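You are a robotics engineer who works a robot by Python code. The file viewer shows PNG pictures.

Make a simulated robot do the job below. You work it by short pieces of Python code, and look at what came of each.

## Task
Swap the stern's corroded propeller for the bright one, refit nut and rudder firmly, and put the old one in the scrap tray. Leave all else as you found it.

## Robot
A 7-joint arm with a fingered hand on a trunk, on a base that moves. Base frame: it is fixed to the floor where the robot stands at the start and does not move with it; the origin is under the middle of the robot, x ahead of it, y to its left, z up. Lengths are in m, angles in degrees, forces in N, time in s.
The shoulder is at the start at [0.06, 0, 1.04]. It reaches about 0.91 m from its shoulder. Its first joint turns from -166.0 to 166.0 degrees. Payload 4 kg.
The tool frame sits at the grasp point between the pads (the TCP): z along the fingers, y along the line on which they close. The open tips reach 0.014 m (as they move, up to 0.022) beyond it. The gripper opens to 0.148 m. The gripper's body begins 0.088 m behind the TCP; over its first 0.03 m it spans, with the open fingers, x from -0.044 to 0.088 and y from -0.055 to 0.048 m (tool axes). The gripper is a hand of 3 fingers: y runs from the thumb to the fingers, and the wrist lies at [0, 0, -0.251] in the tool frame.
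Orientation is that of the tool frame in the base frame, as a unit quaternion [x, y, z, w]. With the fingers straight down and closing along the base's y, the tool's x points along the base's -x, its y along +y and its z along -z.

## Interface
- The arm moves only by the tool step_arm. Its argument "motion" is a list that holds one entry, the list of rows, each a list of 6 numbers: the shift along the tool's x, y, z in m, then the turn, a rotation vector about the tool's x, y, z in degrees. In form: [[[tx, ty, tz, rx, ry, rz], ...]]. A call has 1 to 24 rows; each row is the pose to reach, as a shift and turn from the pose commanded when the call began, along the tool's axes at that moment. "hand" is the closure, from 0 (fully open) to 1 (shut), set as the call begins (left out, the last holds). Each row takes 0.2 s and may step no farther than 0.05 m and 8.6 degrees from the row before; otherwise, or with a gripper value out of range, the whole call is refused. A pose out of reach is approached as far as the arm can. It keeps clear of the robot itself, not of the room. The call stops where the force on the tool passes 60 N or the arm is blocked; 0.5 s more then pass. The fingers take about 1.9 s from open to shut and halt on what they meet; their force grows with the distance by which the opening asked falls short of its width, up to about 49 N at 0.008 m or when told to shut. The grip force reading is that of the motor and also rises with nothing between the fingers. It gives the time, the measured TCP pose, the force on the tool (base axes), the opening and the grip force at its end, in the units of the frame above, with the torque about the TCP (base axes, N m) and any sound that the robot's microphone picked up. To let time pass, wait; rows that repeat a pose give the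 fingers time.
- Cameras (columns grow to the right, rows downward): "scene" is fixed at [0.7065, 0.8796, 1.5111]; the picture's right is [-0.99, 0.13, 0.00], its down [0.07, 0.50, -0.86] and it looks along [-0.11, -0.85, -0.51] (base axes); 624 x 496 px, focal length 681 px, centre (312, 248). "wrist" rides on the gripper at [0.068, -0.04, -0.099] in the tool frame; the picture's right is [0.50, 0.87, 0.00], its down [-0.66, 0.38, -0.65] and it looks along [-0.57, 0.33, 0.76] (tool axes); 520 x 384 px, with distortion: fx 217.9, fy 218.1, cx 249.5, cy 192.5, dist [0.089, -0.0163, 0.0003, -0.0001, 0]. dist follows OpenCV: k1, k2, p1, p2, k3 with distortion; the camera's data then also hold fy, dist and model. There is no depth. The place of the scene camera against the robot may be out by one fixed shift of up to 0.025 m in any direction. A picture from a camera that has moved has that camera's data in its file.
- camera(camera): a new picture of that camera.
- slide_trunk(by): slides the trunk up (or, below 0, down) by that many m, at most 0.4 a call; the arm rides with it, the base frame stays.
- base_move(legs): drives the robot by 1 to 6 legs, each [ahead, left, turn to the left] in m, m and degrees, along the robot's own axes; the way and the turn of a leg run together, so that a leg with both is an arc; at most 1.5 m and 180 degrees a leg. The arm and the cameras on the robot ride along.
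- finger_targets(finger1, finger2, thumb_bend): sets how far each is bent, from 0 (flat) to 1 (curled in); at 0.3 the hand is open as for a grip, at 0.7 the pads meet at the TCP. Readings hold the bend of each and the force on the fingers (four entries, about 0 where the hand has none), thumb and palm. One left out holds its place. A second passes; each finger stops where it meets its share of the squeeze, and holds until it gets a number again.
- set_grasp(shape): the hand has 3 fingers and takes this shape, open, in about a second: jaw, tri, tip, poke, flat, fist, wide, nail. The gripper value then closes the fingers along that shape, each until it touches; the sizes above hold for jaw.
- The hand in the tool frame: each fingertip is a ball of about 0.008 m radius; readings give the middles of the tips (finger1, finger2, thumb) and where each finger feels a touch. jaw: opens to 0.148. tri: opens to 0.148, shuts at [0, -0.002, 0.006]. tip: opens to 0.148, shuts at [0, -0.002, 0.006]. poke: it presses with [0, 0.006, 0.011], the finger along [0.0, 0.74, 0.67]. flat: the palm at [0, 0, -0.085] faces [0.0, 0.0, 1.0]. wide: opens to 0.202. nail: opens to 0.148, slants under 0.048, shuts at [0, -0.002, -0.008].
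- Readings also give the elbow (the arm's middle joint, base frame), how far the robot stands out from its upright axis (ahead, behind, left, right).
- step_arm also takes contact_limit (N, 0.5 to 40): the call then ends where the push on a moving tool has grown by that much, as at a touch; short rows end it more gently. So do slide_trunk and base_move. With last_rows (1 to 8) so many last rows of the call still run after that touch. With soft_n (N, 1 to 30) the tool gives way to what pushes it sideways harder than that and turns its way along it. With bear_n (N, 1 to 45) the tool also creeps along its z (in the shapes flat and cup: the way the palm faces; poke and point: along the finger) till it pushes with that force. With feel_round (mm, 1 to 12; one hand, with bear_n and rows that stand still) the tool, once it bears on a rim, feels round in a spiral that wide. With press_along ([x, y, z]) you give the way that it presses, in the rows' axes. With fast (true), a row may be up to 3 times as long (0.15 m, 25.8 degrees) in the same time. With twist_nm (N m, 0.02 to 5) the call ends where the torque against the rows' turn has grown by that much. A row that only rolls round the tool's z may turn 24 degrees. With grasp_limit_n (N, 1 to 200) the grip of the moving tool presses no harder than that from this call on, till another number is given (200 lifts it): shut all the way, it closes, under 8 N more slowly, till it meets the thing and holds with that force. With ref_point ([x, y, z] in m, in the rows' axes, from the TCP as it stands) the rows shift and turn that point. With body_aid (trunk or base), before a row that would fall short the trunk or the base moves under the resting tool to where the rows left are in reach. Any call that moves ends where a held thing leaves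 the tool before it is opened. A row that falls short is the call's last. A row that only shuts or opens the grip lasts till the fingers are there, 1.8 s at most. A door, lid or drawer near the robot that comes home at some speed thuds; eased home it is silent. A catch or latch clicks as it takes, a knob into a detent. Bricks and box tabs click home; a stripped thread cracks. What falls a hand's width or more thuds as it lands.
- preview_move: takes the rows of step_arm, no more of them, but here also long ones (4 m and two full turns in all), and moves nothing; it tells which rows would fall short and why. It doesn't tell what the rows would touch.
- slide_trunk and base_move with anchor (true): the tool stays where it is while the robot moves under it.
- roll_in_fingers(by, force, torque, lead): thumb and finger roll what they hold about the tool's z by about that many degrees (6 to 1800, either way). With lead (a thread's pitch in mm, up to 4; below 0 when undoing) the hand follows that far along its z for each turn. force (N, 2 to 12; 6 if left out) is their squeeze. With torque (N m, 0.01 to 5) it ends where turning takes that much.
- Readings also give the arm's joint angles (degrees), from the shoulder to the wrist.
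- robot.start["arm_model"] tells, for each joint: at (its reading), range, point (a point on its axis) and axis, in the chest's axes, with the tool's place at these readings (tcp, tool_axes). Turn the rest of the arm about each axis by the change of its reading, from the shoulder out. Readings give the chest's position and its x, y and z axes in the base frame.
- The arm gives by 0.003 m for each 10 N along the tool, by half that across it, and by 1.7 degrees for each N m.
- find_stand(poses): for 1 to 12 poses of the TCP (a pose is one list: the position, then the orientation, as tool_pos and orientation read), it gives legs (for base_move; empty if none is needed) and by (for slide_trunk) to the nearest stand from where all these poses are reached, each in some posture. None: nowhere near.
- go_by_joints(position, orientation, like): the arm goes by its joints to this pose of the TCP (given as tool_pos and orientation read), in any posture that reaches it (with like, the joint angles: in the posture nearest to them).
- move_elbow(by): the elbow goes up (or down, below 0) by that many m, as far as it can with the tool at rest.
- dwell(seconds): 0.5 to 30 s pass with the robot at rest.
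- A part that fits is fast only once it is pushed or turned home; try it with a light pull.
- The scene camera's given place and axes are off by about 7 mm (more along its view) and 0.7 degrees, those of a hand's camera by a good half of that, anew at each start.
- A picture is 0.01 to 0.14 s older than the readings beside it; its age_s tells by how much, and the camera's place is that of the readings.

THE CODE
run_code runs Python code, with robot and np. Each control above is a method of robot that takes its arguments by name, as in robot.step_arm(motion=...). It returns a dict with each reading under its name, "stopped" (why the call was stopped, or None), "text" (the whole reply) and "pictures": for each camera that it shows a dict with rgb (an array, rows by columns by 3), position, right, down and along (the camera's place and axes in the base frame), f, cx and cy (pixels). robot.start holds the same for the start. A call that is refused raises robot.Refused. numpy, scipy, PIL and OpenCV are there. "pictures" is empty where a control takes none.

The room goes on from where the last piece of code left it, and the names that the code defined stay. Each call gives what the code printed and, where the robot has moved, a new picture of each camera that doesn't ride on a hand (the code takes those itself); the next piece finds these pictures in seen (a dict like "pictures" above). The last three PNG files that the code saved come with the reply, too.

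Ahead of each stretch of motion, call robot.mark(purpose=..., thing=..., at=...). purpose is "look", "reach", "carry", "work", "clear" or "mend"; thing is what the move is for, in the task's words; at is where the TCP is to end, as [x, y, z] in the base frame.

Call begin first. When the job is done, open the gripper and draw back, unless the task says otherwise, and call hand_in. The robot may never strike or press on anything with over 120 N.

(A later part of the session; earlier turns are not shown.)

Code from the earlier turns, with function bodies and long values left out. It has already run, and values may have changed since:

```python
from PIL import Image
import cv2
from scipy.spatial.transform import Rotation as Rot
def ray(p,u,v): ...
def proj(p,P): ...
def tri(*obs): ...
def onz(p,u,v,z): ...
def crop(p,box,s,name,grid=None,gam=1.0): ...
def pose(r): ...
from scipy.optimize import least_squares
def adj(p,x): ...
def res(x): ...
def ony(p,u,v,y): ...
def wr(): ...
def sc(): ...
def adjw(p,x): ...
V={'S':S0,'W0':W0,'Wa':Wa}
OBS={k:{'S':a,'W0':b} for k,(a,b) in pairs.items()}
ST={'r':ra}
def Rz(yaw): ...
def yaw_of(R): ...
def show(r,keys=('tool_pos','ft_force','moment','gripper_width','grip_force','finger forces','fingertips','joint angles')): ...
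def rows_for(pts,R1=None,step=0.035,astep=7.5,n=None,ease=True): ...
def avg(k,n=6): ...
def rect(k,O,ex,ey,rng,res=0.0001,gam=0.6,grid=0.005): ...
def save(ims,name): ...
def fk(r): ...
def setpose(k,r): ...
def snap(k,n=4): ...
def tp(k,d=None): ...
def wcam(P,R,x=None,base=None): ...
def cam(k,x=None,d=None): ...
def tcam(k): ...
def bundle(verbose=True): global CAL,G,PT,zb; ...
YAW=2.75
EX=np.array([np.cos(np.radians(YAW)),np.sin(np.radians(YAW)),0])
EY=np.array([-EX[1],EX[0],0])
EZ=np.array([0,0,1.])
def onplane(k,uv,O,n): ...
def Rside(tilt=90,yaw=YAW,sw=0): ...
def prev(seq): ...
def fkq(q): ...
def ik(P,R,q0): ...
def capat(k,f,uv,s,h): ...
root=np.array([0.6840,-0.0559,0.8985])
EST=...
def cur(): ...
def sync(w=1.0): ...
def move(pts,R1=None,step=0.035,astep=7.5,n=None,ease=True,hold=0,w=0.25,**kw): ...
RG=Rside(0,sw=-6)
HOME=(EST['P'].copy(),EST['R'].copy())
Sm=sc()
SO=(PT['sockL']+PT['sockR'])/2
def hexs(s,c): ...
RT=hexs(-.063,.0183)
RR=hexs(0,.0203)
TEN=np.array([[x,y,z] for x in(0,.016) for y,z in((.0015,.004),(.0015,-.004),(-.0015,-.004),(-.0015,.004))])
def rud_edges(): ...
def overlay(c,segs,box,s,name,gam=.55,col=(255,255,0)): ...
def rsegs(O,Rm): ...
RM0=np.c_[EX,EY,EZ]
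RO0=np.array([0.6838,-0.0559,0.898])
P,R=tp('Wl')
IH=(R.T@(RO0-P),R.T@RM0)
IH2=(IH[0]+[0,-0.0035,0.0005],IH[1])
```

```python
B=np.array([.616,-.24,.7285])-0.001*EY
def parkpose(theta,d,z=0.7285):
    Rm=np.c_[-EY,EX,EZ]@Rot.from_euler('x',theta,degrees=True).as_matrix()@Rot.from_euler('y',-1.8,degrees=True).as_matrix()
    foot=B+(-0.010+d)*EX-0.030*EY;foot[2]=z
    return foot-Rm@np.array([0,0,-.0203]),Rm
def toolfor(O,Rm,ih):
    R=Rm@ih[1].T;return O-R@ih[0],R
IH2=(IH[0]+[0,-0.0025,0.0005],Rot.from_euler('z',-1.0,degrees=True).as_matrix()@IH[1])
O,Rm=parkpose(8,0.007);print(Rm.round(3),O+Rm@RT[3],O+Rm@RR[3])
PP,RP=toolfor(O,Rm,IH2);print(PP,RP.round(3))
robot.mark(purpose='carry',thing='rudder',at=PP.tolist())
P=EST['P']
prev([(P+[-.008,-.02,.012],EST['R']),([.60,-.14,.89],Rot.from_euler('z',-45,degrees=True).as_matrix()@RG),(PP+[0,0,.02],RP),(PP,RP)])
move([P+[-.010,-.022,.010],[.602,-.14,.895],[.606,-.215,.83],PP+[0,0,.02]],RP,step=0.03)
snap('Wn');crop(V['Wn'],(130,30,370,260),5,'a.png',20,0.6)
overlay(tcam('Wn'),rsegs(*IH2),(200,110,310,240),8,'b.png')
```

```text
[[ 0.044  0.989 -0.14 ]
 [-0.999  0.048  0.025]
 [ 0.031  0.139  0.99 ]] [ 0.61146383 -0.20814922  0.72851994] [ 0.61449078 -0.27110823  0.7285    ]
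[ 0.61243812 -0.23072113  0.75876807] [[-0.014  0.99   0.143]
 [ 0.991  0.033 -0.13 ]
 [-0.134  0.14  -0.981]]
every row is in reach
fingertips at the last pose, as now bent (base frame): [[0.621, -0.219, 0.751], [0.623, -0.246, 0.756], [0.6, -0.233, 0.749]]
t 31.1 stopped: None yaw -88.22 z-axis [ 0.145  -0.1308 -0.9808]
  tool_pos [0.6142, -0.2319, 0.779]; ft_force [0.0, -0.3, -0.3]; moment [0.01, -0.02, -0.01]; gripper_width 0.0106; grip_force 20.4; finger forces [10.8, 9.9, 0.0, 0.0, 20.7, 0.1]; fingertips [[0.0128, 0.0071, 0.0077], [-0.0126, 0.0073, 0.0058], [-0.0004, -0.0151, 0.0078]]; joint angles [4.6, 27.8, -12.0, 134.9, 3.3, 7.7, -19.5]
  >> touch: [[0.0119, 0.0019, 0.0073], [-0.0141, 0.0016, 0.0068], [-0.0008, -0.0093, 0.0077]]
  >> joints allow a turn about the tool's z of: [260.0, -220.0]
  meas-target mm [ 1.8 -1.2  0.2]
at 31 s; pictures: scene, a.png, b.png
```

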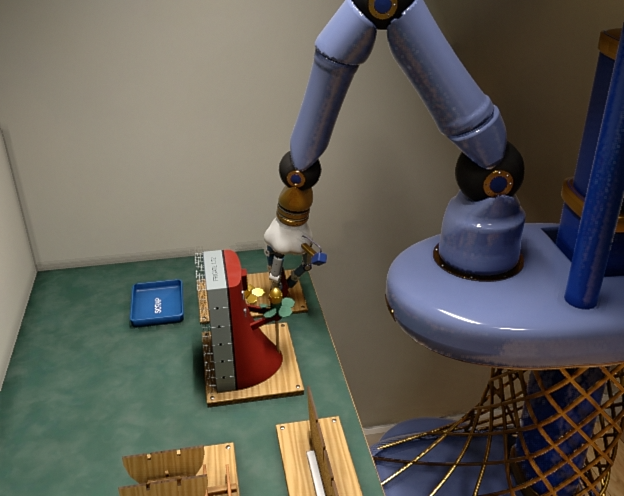

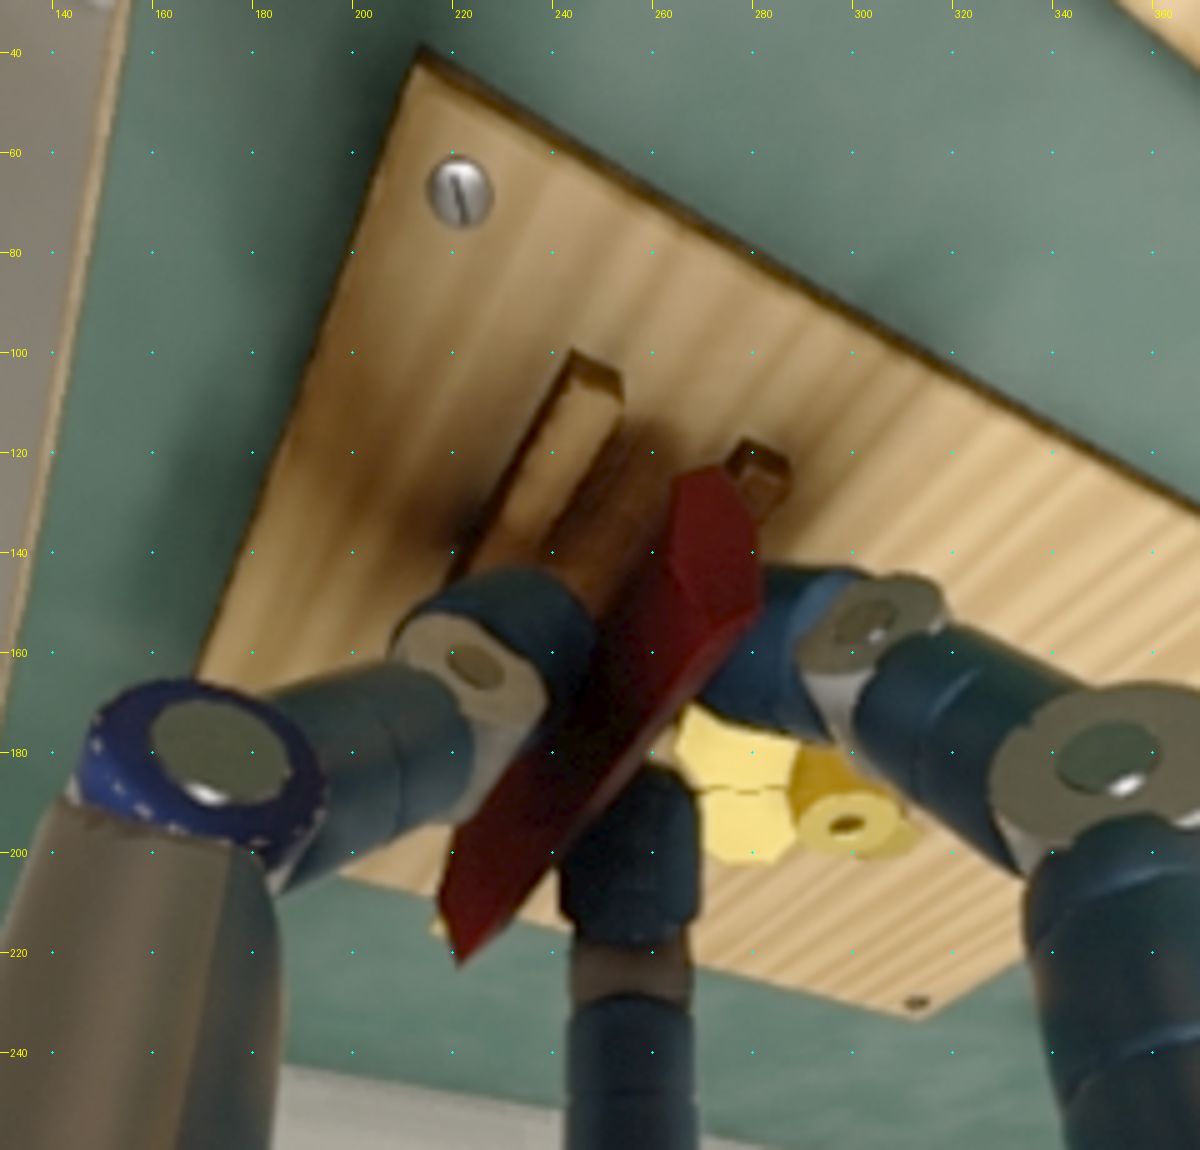

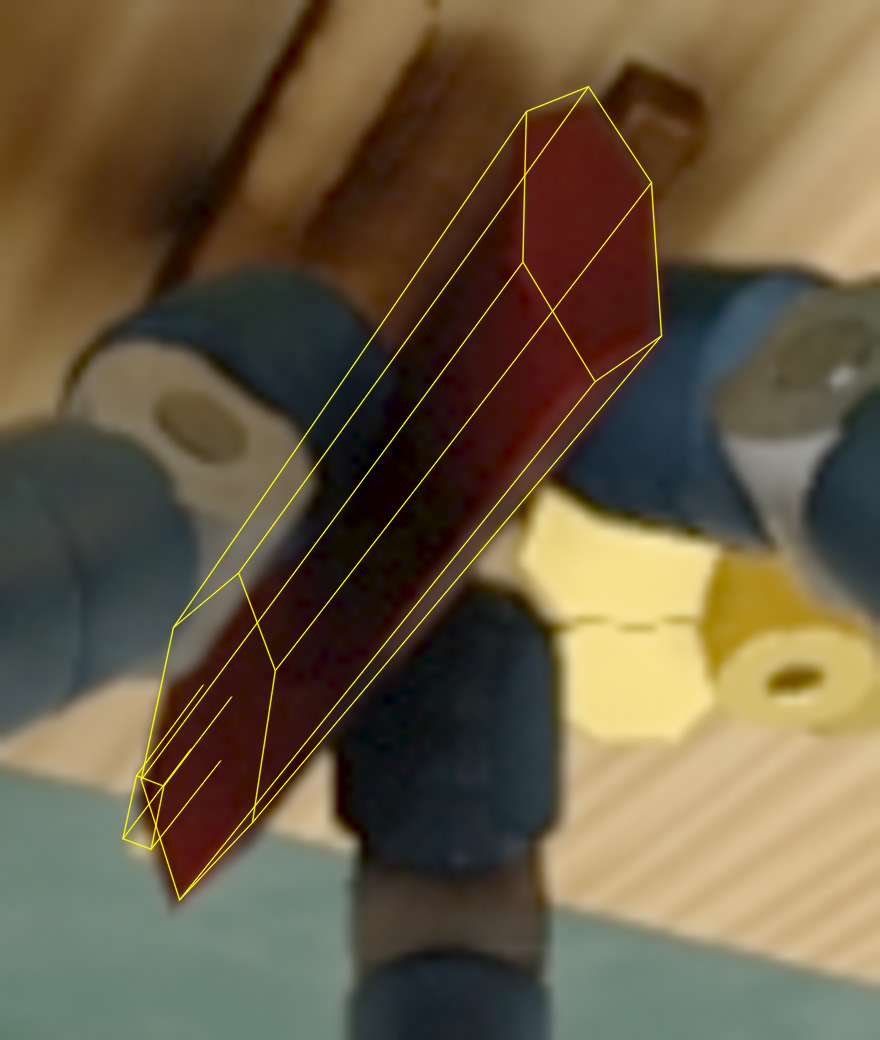

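```python
OBS['parts NL']['Wn']=(221.6,68);OBS['parts FR']['Wn']=(312.8,230);OBS['newhole']['Wn']=(298.9,194.3)
OBS['batF']={'Wn':(254.7,110),'Wb':(192.3,55.5)};OBS['batR']={'Wn':(288.3,127.3),'Wb':(185.8,75.8)}
bundle(False)
for k in('parts NL','parts FR','newhole','batF','batR'):print(k,PT[k].round(4),((PT[k]-B)@np.c_[EX,EY,EZ]).round(4),{v:(proj(cam(v),PT[k])[0]-uv).round(1).tolist() for v,uv in OBS[k].items()})
print(tp('Wn')[0],EST['P'])
save([rect('Wn',B+0.0285*EY,EX,EZ,(-.03,.03,-.01,.02),res=.00005,gam=.7,grid=.002)],'a.png')
crop(V['Wn'],(230,90,300,145),14,'b.png',10,0.6)
```

```text
CAL [-0.0051  0.0073 -0.0062 -0.0014 -0.0046 -0.0053 -0.0044  0.0014 -0.006  -0.0081  0.0009 -0.0107] zb 0.7285 cost 91.6 sd [0.0003 0.0006 0.0006 0.0019 0.0015 0.0013 0.0007] G [ 0.0664 -0.0465  0.0079  0.0781 -0.0147  0.0074  0.0059]
parts NL [ 0.5762 -0.2057  0.7282] [-0.0382  0.0372 -0.0003] {'S': [0.0, -0.4], 'W0': [-0.3, 0.2], 'Wb': [0.0, 0.1], 'Wn': [-0.0, -0.1]}
parts FR [ 0.7729 -0.3277  0.7282] [ 0.1525 -0.0942 -0.0003] {'Wa': [0.1, -0.5], 'Wn': [0.4, 0.4]}
newhole [ 0.6824 -0.2601  0.7456] [ 0.0654 -0.0222  0.0171] {'Wa': [0.1, -0.1], 'Wb': [-0.2, -0.3], 'Wn': [0.3, 0.0]}
batF [ 0.6042 -0.2145  0.7354] [-0.0105  0.0271  0.0069] {'Wn': [-0.2, -0.1], 'Wb': [-0.1, 0.4]}
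batR [ 0.6307 -0.2124  0.738 ] [0.016  0.0279 0.0095] {'Wn': [-0.1, -0.0], 'Wb': [-0.0, 0.2]}
[ 0.6137611  -0.23106694  0.77898475] [ 0.61287859 -0.23101585  0.77882605]
at 31 s; pictures: a.png, b.png
```

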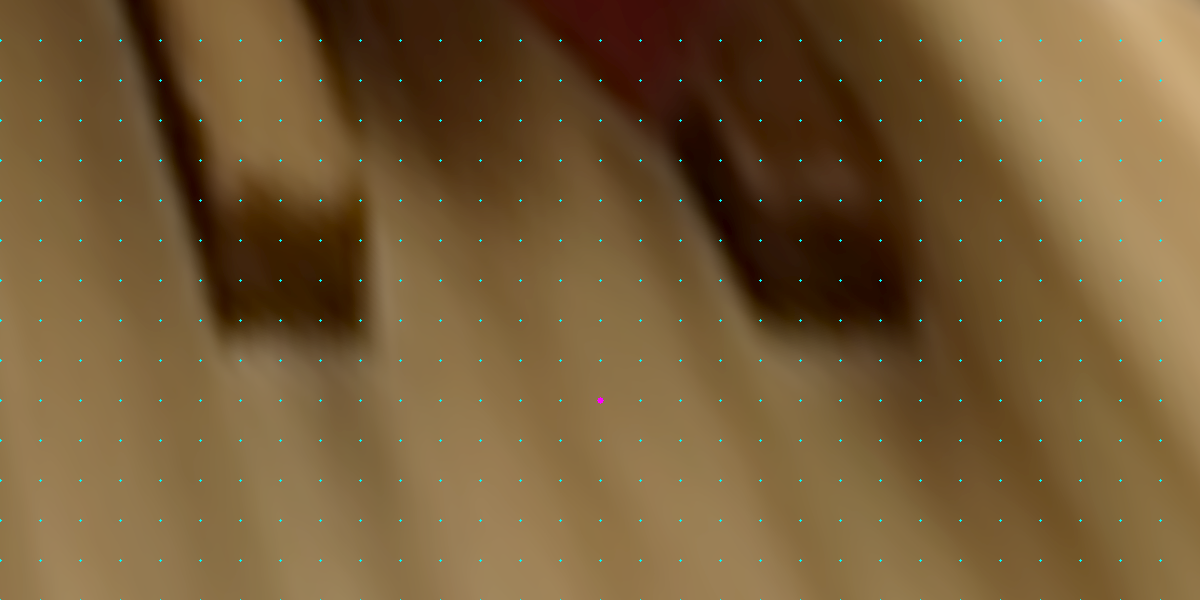

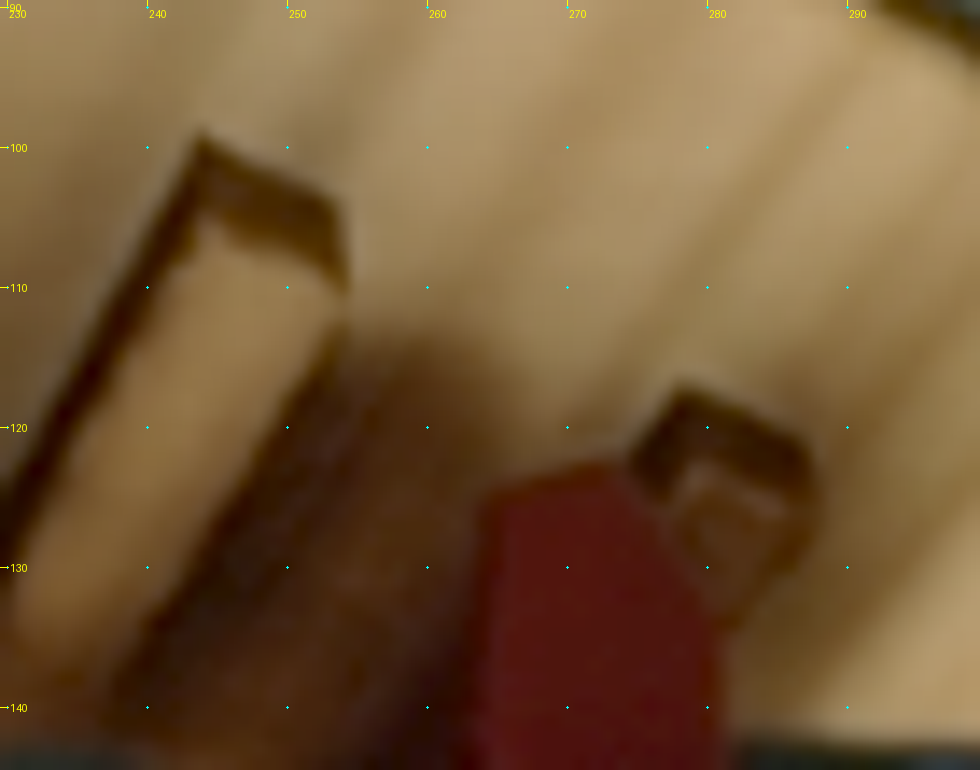

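```python
IH2=(IH2[0]+[0,0,-0.0012],IH2[1])
EST['P']=(tp('Wn')[0]*2+EST['P'])/3
O,Rm=parkpose(8,0.0058,0.728);PP,RP=toolfor(O,Rm,IH2);print(PP)
robot.mark(purpose='carry',thing='rudder',at=PP.tolist())
move(PP+[0,0,0.005],RP,step=0.01)
move(PP+[0,0,-0.003],RP,step=0.001,ease=False,contact_limit=2.5)
snap('Wo');print(V['Wo']['P'])
overlay(tcam('Wo'),rsegs(*IH2),(200,95,310,240),8,'b.png')
save([rect('Wo',B+0.0267*EY,EX,EZ,(-.03,.03,-.01,.04),res=.00005,gam=.7,grid=.002)],'a.png')
```

```text
[ 0.61141162 -0.23093503  0.75709081]
t 31.9 stopped: None yaw -88.14 z-axis [ 0.1436 -0.132  -0.9808]
  tool_pos [0.6118, -0.2307, 0.763]; ft_force [0.3, -0.3, 0.1]; moment [0.0, -0.03, 0.03]; gripper_width 0.0105; grip_force 20.7; finger forces [10.7, 9.7, 0.0, 0.0, 20.6, 0.0]; fingertips [[0.0128, 0.0071, 0.0077], [-0.0126, 0.0073, 0.0058], [-0.0004, -0.0151, 0.0078]]; joint angles [5.8, 30.7, -10.7, 135.1, 3.5, 4.6, -19.6]
  >> touch: [[0.013, 0.0022, 0.0079], [-0.0142, 0.0024, 0.0077], [0.0002, -0.01, 0.0078]]
  >> joints allow a turn about the tool's z of: [260.0, -230.0]
  meas-target mm [0.4 0.2 0.9]
t 33.9 stopped: stopped in row 7: the force on the tool changed by as much as was asked; the commanded pose now lies on the row's line, as far along as the tool got yaw -88.05 z-axis [ 0.148  -0.1305 -0.9803]
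  tool_pos [0.6113, -0.2308, 0.7578]; ft_force [-0.1, -0.7, 1.8]; moment [0.04, -0.01, 0.02]; gripper_width 0.0105; grip_force 20.7; finger forces [11.4, 9.8, 0.0, 0.0, 20.8, 0.1]; fingertips [[0.0128, 0.0071, 0.0077], [-0.0126, 0.0073, 0.0058], [-0.0004, -0.0151, 0.0078]]; joint angles [6.4, 31.4, -10.3, 135.0, 3.5, 3.9, -19.7]
  >> touch: [[0.013, 0.0017, 0.0083], [-0.0141, 0.0026, 0.0069], [0.0006, -0.0103, 0.0077]]
  >> joints allow a turn about the tool's z of: [260.0, -230.0]
  >> stopped in row 7: the force on the tool changed by as much as was asked; the commanded pose now lies on the row's line, as far along as the tool got
  meas-target mm [-0.1  0.1  3.7]
[ 0.61131181 -0.23098481  0.75775431]
at 34 s; pictures: scene, b.png, a.png
```

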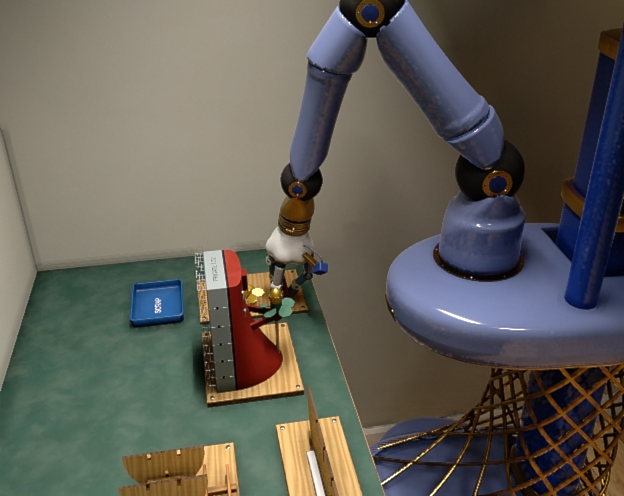

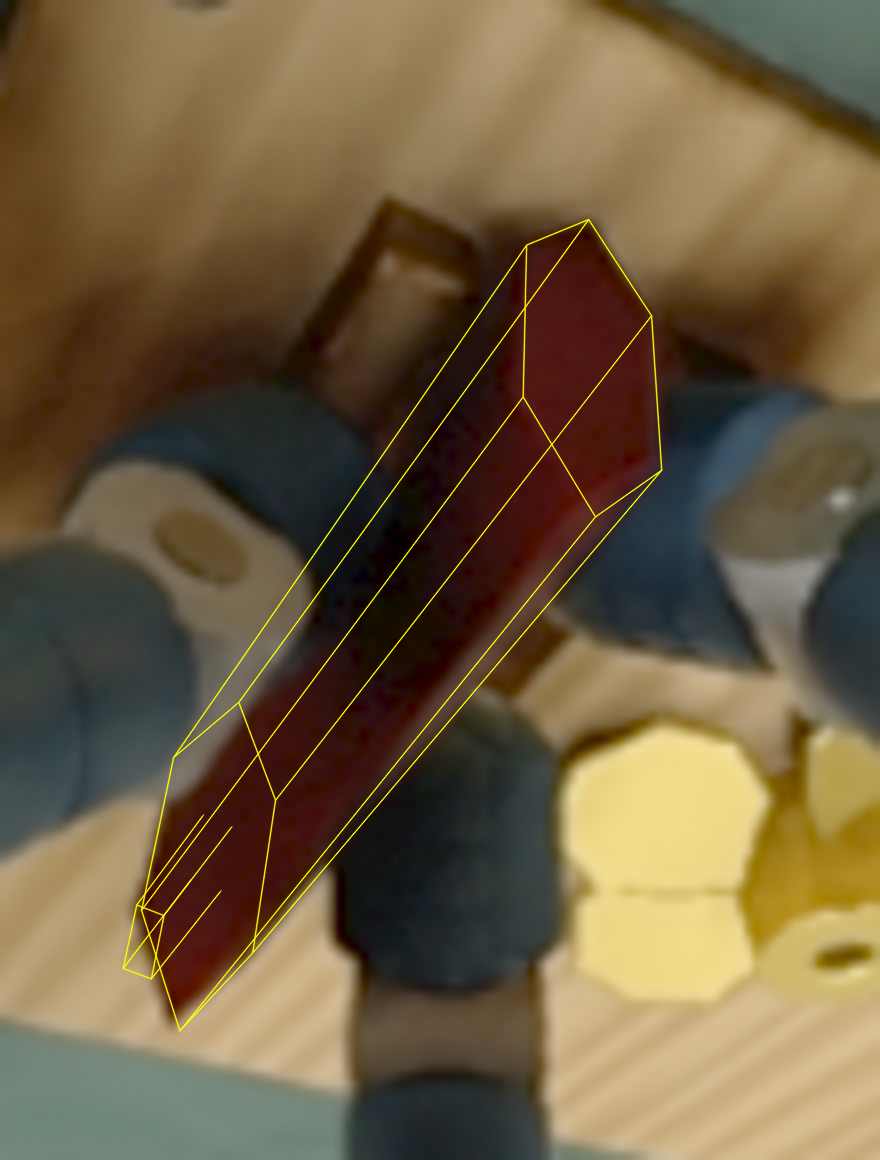

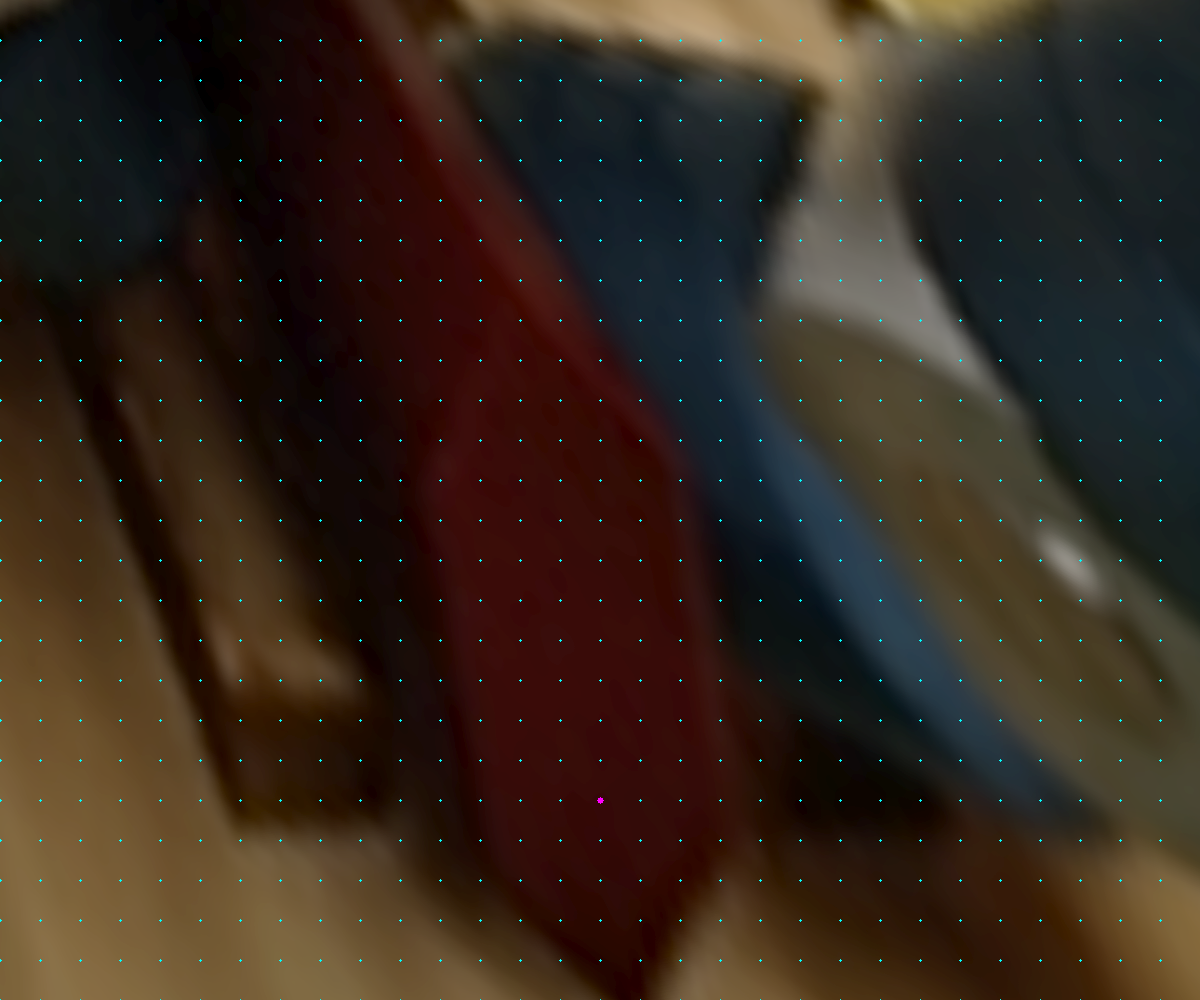

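```python
P,R=tp('Wo');F=np.c_[EX,EY,EZ]
O=P+R@IH2[0];Rm=R@IH2[1]
for nm,X in(('tip foot',RT[3]),('tip crease',RT[4]),('root foot',RR[3]),('root crease',RR[4]),('tip top',RT[0])): print(nm,((O+Rm@X-B)@F*1000).round(1))
PARK=(EST['P'].copy(),EST['R'].copy())
```

```text
tip foot [-4.2 33.   0.2]
tip crease [-10.9  33.3   8.1]
root foot [ -4.2 -30.1   0.2]
root crease [-11.2 -29.7  10.1]
tip top [-9.4 34.1 36.4]
at 34 s; pictures: none, as the robot has not moved
```

```python
move(EST['P']-0.0009*EX+0.0002*EZ,n=1,hold=1)
PARK=(EST['P'].copy(),EST['R'].copy())
robot.mark(purpose='clear',thing='rudder',at=EST['P'].tolist())
r=show(robot.step_arm(motion=[[[0,0,0,0,0,0]]*2],hand=0.78))
snap('Wp');print(V['Wp']['P'])
overlay(tcam('Wp'),rsegs(*IH2),(200,95,310,240),8,'b.png')
```

```text
t 34.3 stopped: None yaw -88.05 z-axis [ 0.148  -0.1305 -0.9803]
  tool_pos [0.6112, -0.2309, 0.7586]; ft_force [0.1, 0.1, 0.6]; moment [0.03, -0.02, -0.03]; gripper_width 0.0105; grip_force 21.2; finger forces [11.6, 9.8, 0.1, 0.0, 20.5, 0.0]; fingertips [[0.0128, 0.0071, 0.0077], [-0.0126, 0.0073, 0.0058], [-0.0004, -0.0151, 0.0078]]; joint angles [6.3, 31.3, -10.3, 135.2, 3.5, 3.8, -19.7]
  >> touch: [[0.0134, 0.0015, 0.0079], [-0.0138, 0.002, 0.0068], [-0.0004, -0.0104, 0.0081]]
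  >> joints allow a turn about the tool's z of: [260.0, -230.0]
  meas-target mm [ 0.8 -0.1  0.6]
t 35.9 stopped: None yaw -88.04 z-axis [ 0.148  -0.1333 -0.98  ]
  tool_pos [0.6109, -0.2309, 0.7583]; ft_force [1.2, -0.3, 0.5]; moment [-0.02, 0.01, 0.02]; gripper_width 0.0336; grip_force 0.1; finger forces [0.1, 0.0, 0.0, 0.0, 0.2, 0.1]; fingertips [[0.0212, 0.0121, 0.006], [-0.0208, 0.0119, 0.0064], [0.0005, -0.0252, 0.0054]]; joint angles [6.2, 31.4, -10.4, 135.2, 3.5, 3.8, -19.7]
  >> mean force: [0.17, -0.21, 0.27]
  >> joints allow a turn about the tool's z of: [260.0, -230.0]
[ 0.61080956 -0.23088926  0.75860283]
at 36 s; pictures: scene, b.png
```

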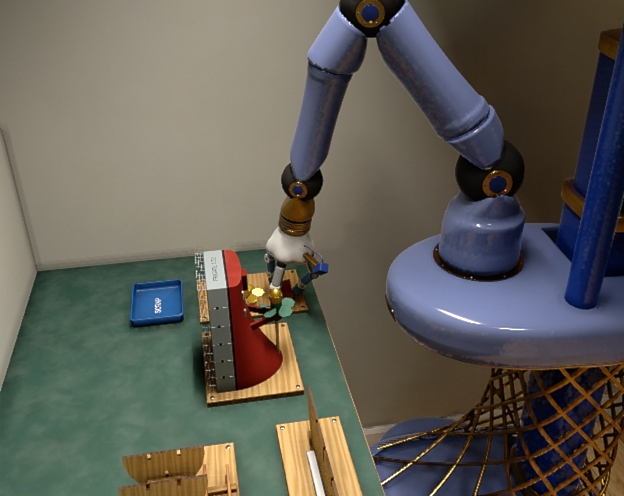

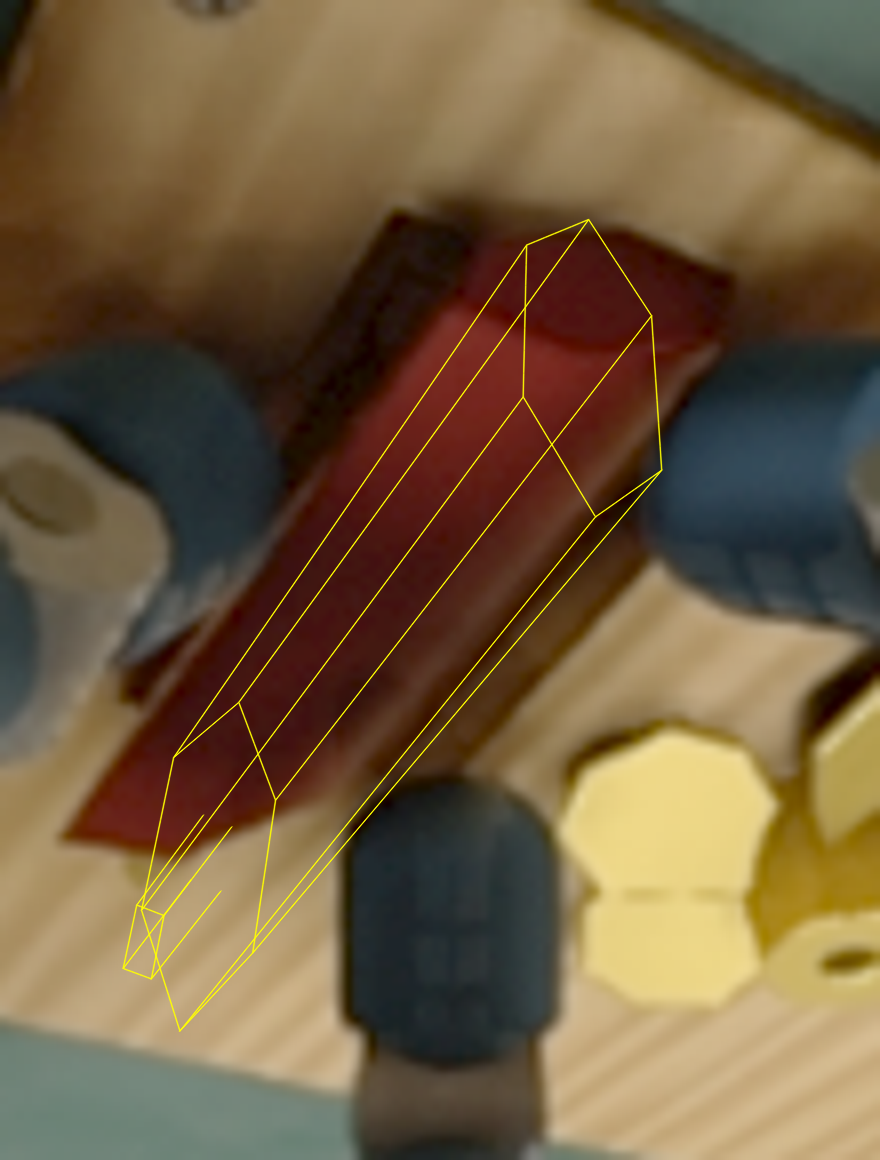

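```python
def fitrud(c,obs,O0,R0,free=(1,)*6):
    X=np.array([o[0] for o in obs]);uv=np.array([o[1] for o in obs],float)
    def e(x): return np.r_[(proj(c,O0+x[:3]+X@(Rot.from_rotvec(x[3:]).as_matrix()@R0).T)-uv).ravel(),x*np.where(free,1e-2,1e5)]
    f=least_squares(e,np.zeros(6),x_scale=[.001]*3+[.02]*3)
    print('res',f.fun[:-6].round(1));return O0+f.x[:3],Rot.from_rotvec(f.x[3:]).as_matrix()@R0
def rep(O,Rm):
    for nm,X in(('tip foot',RT[3]),('tip ucrease',RT[5]),('tip top',RT[0]),('root foot',RR[3]),('root top',RR[0])): print(nm,((O+Rm@X-B)@F*1000).round(1))
    print('lean',np.degrees(np.arctan2(-Rm[:,2]@EX,Rm[2,2])).round(1))
O,Rm=parkpose(52,0.019,0.728)
O,Rm=fitrud(cam('Wp'),[(RT[3],(291.4,129.1)),(RT[4],(277.3,123.3)),(RT[5],(259.5,124.3)),(RT[0],(256.4,132.6)),(RT[1],(272,138.3)),(RT[2],(289.8,137.4)),(RR[0],(207,199.3)),(RR[1],(222.6,200.8))],O,Rm)
rep(O,Rm);LIE=(O,Rm)
P,R=tp('Wp');T=P+np.array(ST['r']['fingertips'])@R.T;print(((T-B)@F*1000).round(1),((T-O)@Rm*1000).round(1))
overlay(cam('Wp'),rsegs(O,Rm),(195,105,310,215),9,'b.png')
crop(V['Wp'],(195,105,310,215),9,'a.png',10,.5)
```

```text
res [-0.5  0.1  1.1  0.2  0.5  0.1 -0.3 -0.1 -0.2  0.5 -0.5 -1.   0.  -0.1 -0.1  0.3]
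tip foot [ 9.6 32.9 -0.9]
tip ucrease [-15.6  34.   11.9]
tip top [-19.2  34.4  21.6]
root foot [  9.5 -30.2  -0.2]
root top [-22.5 -28.5  24.8]
lean 52.0
[[  8.8  30.3  23.1]
 [  7.2 -11.3  28.4]
 [-28.9  10.4  21.1]] [[-59.7  18.3  -3. ]
 [-17.9  21.2  -0.2]
 [-38.9  -6.6  24.7]]
at 36 s; pictures: b.png, a.png
```

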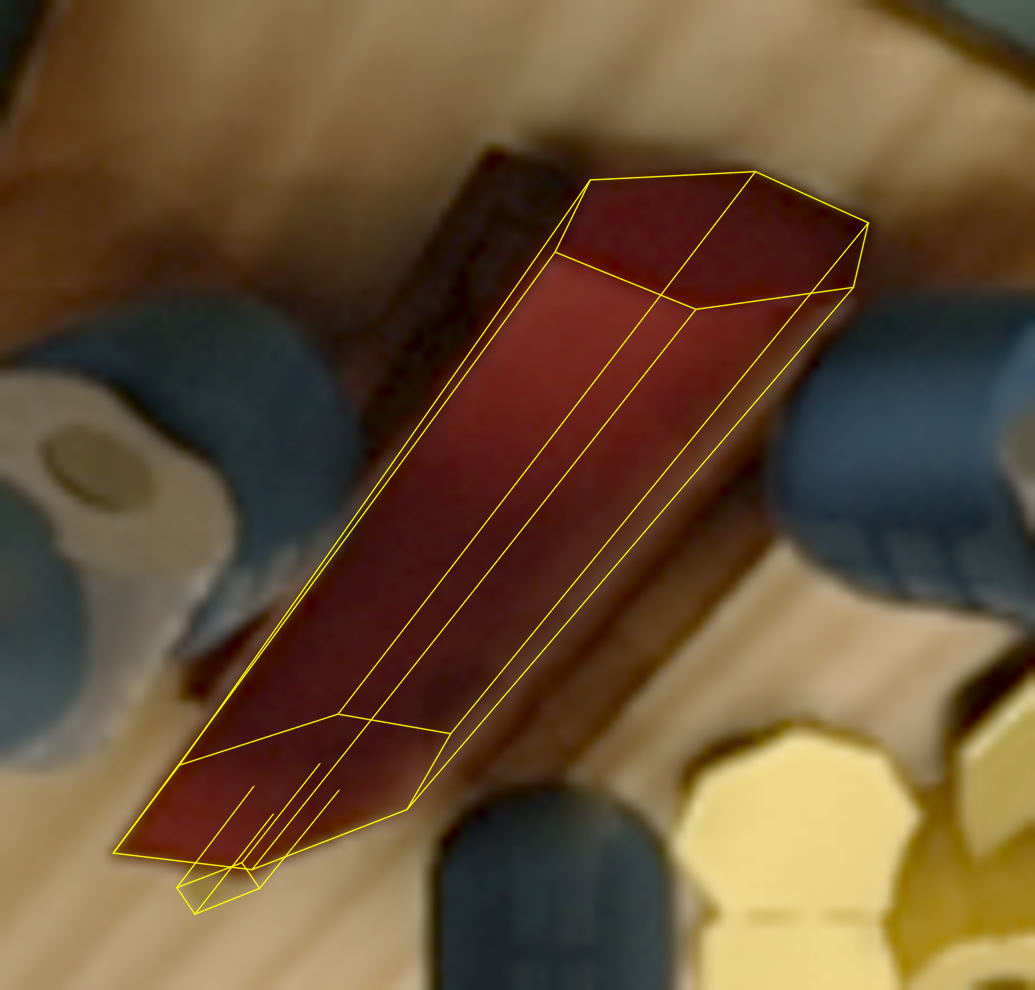

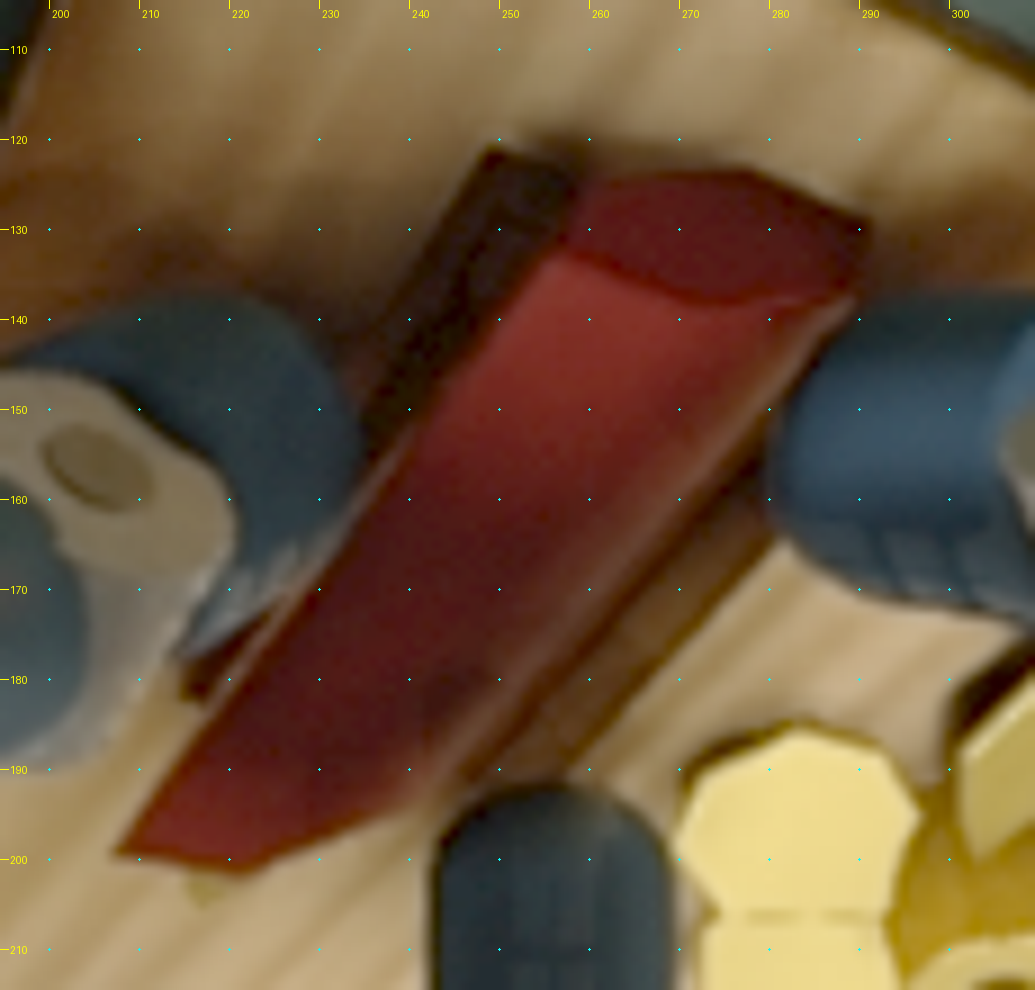

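```python
P,R=cur();RN=Rz(YAW-90)
NUT=np.array([0.6386,-0.058,0.857])
robot.mark(purpose='clear',thing='rudder',at=[0.60,-0.20,0.85])
move([P-0.015*R[:,2]-0.001*EX,P-0.04*R[:,2],[0.60,-0.20,0.85]],RN,hand=0.72)
robot.mark(purpose='reach',thing='nut',at=(NUT+[0,0,0.006]).tolist())
r=show(robot.set_grasp(shape='tip'))
snap('Wq');crop(V['Wq'],(0,0,520,384),2.5,'a.png',20,0.7)
```

```text
t 37.3 stopped: None yaw -87.08 z-axis [-0.0043  0.0013 -1.    ]
  tool_pos [0.6012, -0.2018, 0.851]; ft_force [-1.0, 0.4, 0.0]; moment [0.02, -0.02, -0.01]; gripper_width 0.0409; grip_force 0.0; finger forces [0.0, 0.0, 0.0, 0.1, 0.1, 0.1]; fingertips [[0.0251, 0.0132, 0.0056], [-0.0239, 0.0135, 0.0057], [0.0001, -0.0292, 0.0056]]; joint angles [8.6, 17.3, -7.0, 128.9, 3.6, 34.3, -21.4]
  >> joints allow a turn about the tool's z of: [250.0, -210.0]
  meas-target mm [ 1.2 -1.8  1. ]
t 38.2 stopped: None yaw -87.08 z-axis [-0.0057  0.0027 -1.    ]
  tool_pos [0.6013, -0.2018, 0.8509]; ft_force [-0.2, 0.7, 0.2]; moment [-0.01, 0.0, -0.02]; gripper_width 0.1407; grip_force 0.1; finger forces [0.0, 0.0, 0.0, 0.1, 0.1, 0.1]; fingertips [[0.07, 0.04, 0.0066], [-0.0697, 0.0397, 0.0081], [-0.0002, -0.0812, 0.0061]]; joint angles [8.6, 17.3, -7.0, 128.9, 3.6, 34.3, -21.5]
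at 38 s; pictures: scene, a.png
```

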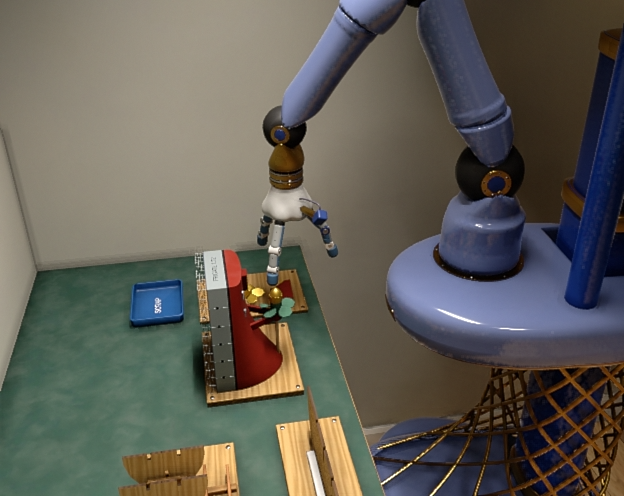

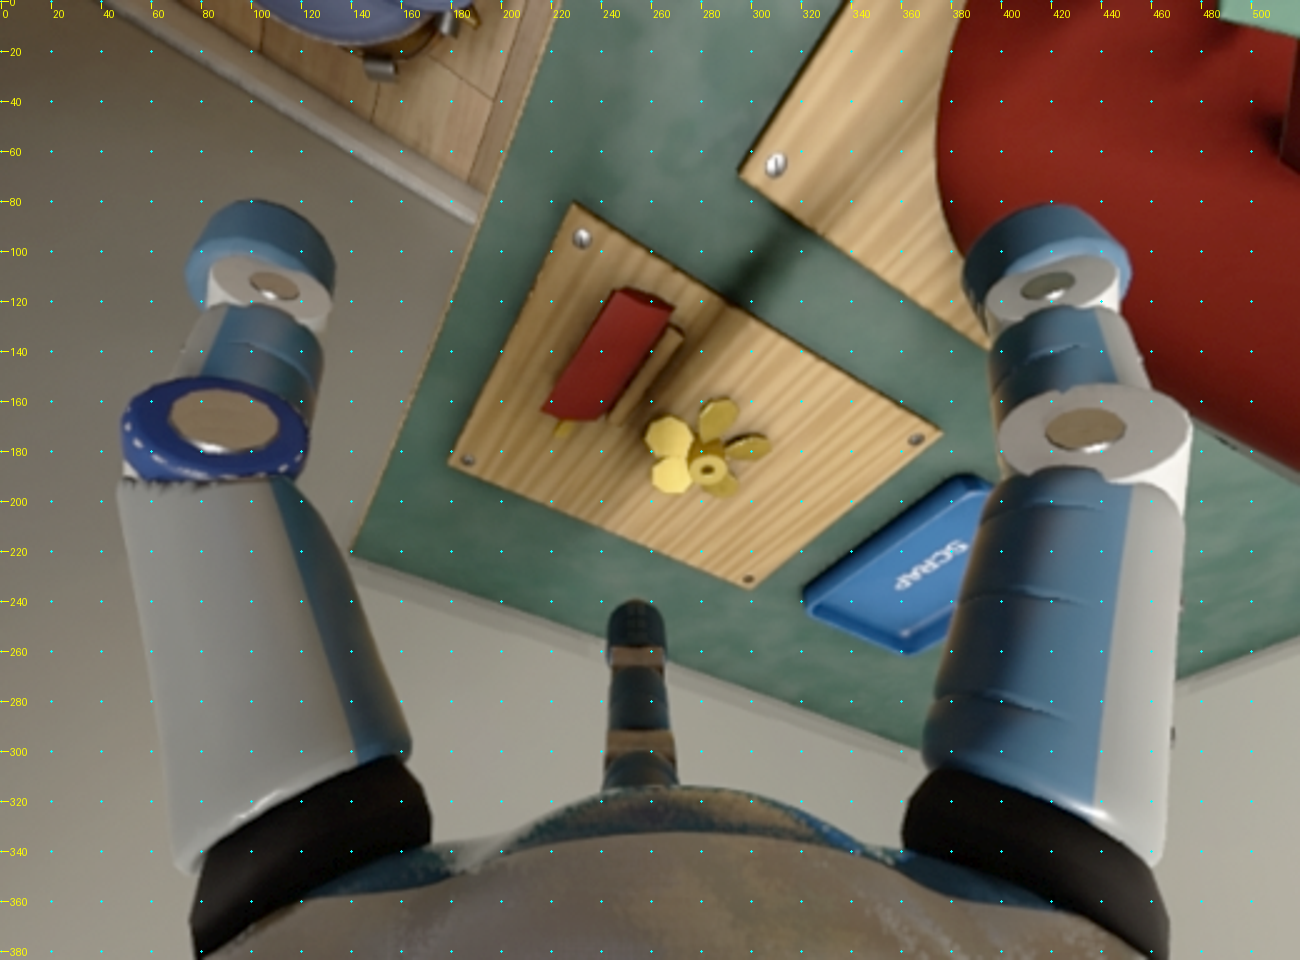

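```python
robot.mark(purpose='reach',thing='nut',at=(NUT+[0,0,0.006]).tolist())
move([[0.603,-0.18,0.885],[0.618,-0.11,0.908],[0.6386,-0.058,0.895]],RN,n=10,hand=0.76)
snap('Wr');crop(V['Wr'],(130,40,370,260),5,'a.png',20,0.6)
Sr=sc();crop(Sr,(210,200,330,330),8,'b.png',10,0.7)
print(V['Wr']['P'],proj(cam('Wr'),PT['nuttip']))
```

```text
t 40.8 stopped: None yaw -87.25 z-axis [-0.007  -0.0016 -1.    ]
  tool_pos [0.6381, -0.0584, 0.8932]; ft_force [0.1, 0.2, 0.4]; moment [0.01, 0.02, -0.04]; gripper_width 0.0345; grip_force 0.0; finger forces [0.1, 0.1, 0.0, 0.0, 0.0, 0.1]; fingertips [[0.0209, 0.0119, 0.0063], [-0.0215, 0.0136, 0.0057], [-0.0003, -0.0271, 0.0062]]; joint angles [-8.5, 15.3, -0.2, 121.1, 0.0, 43.9, 5.3]
  >> joints allow a turn about the tool's z of: [220.0, -230.0]
  meas-target mm [-0.5 -0.4 -1.8]
[ 0.63812008 -0.05848253  0.89398057] [[257.20086251 161.23870794]]
at 41 s; pictures: scene, a.png, b.png
```

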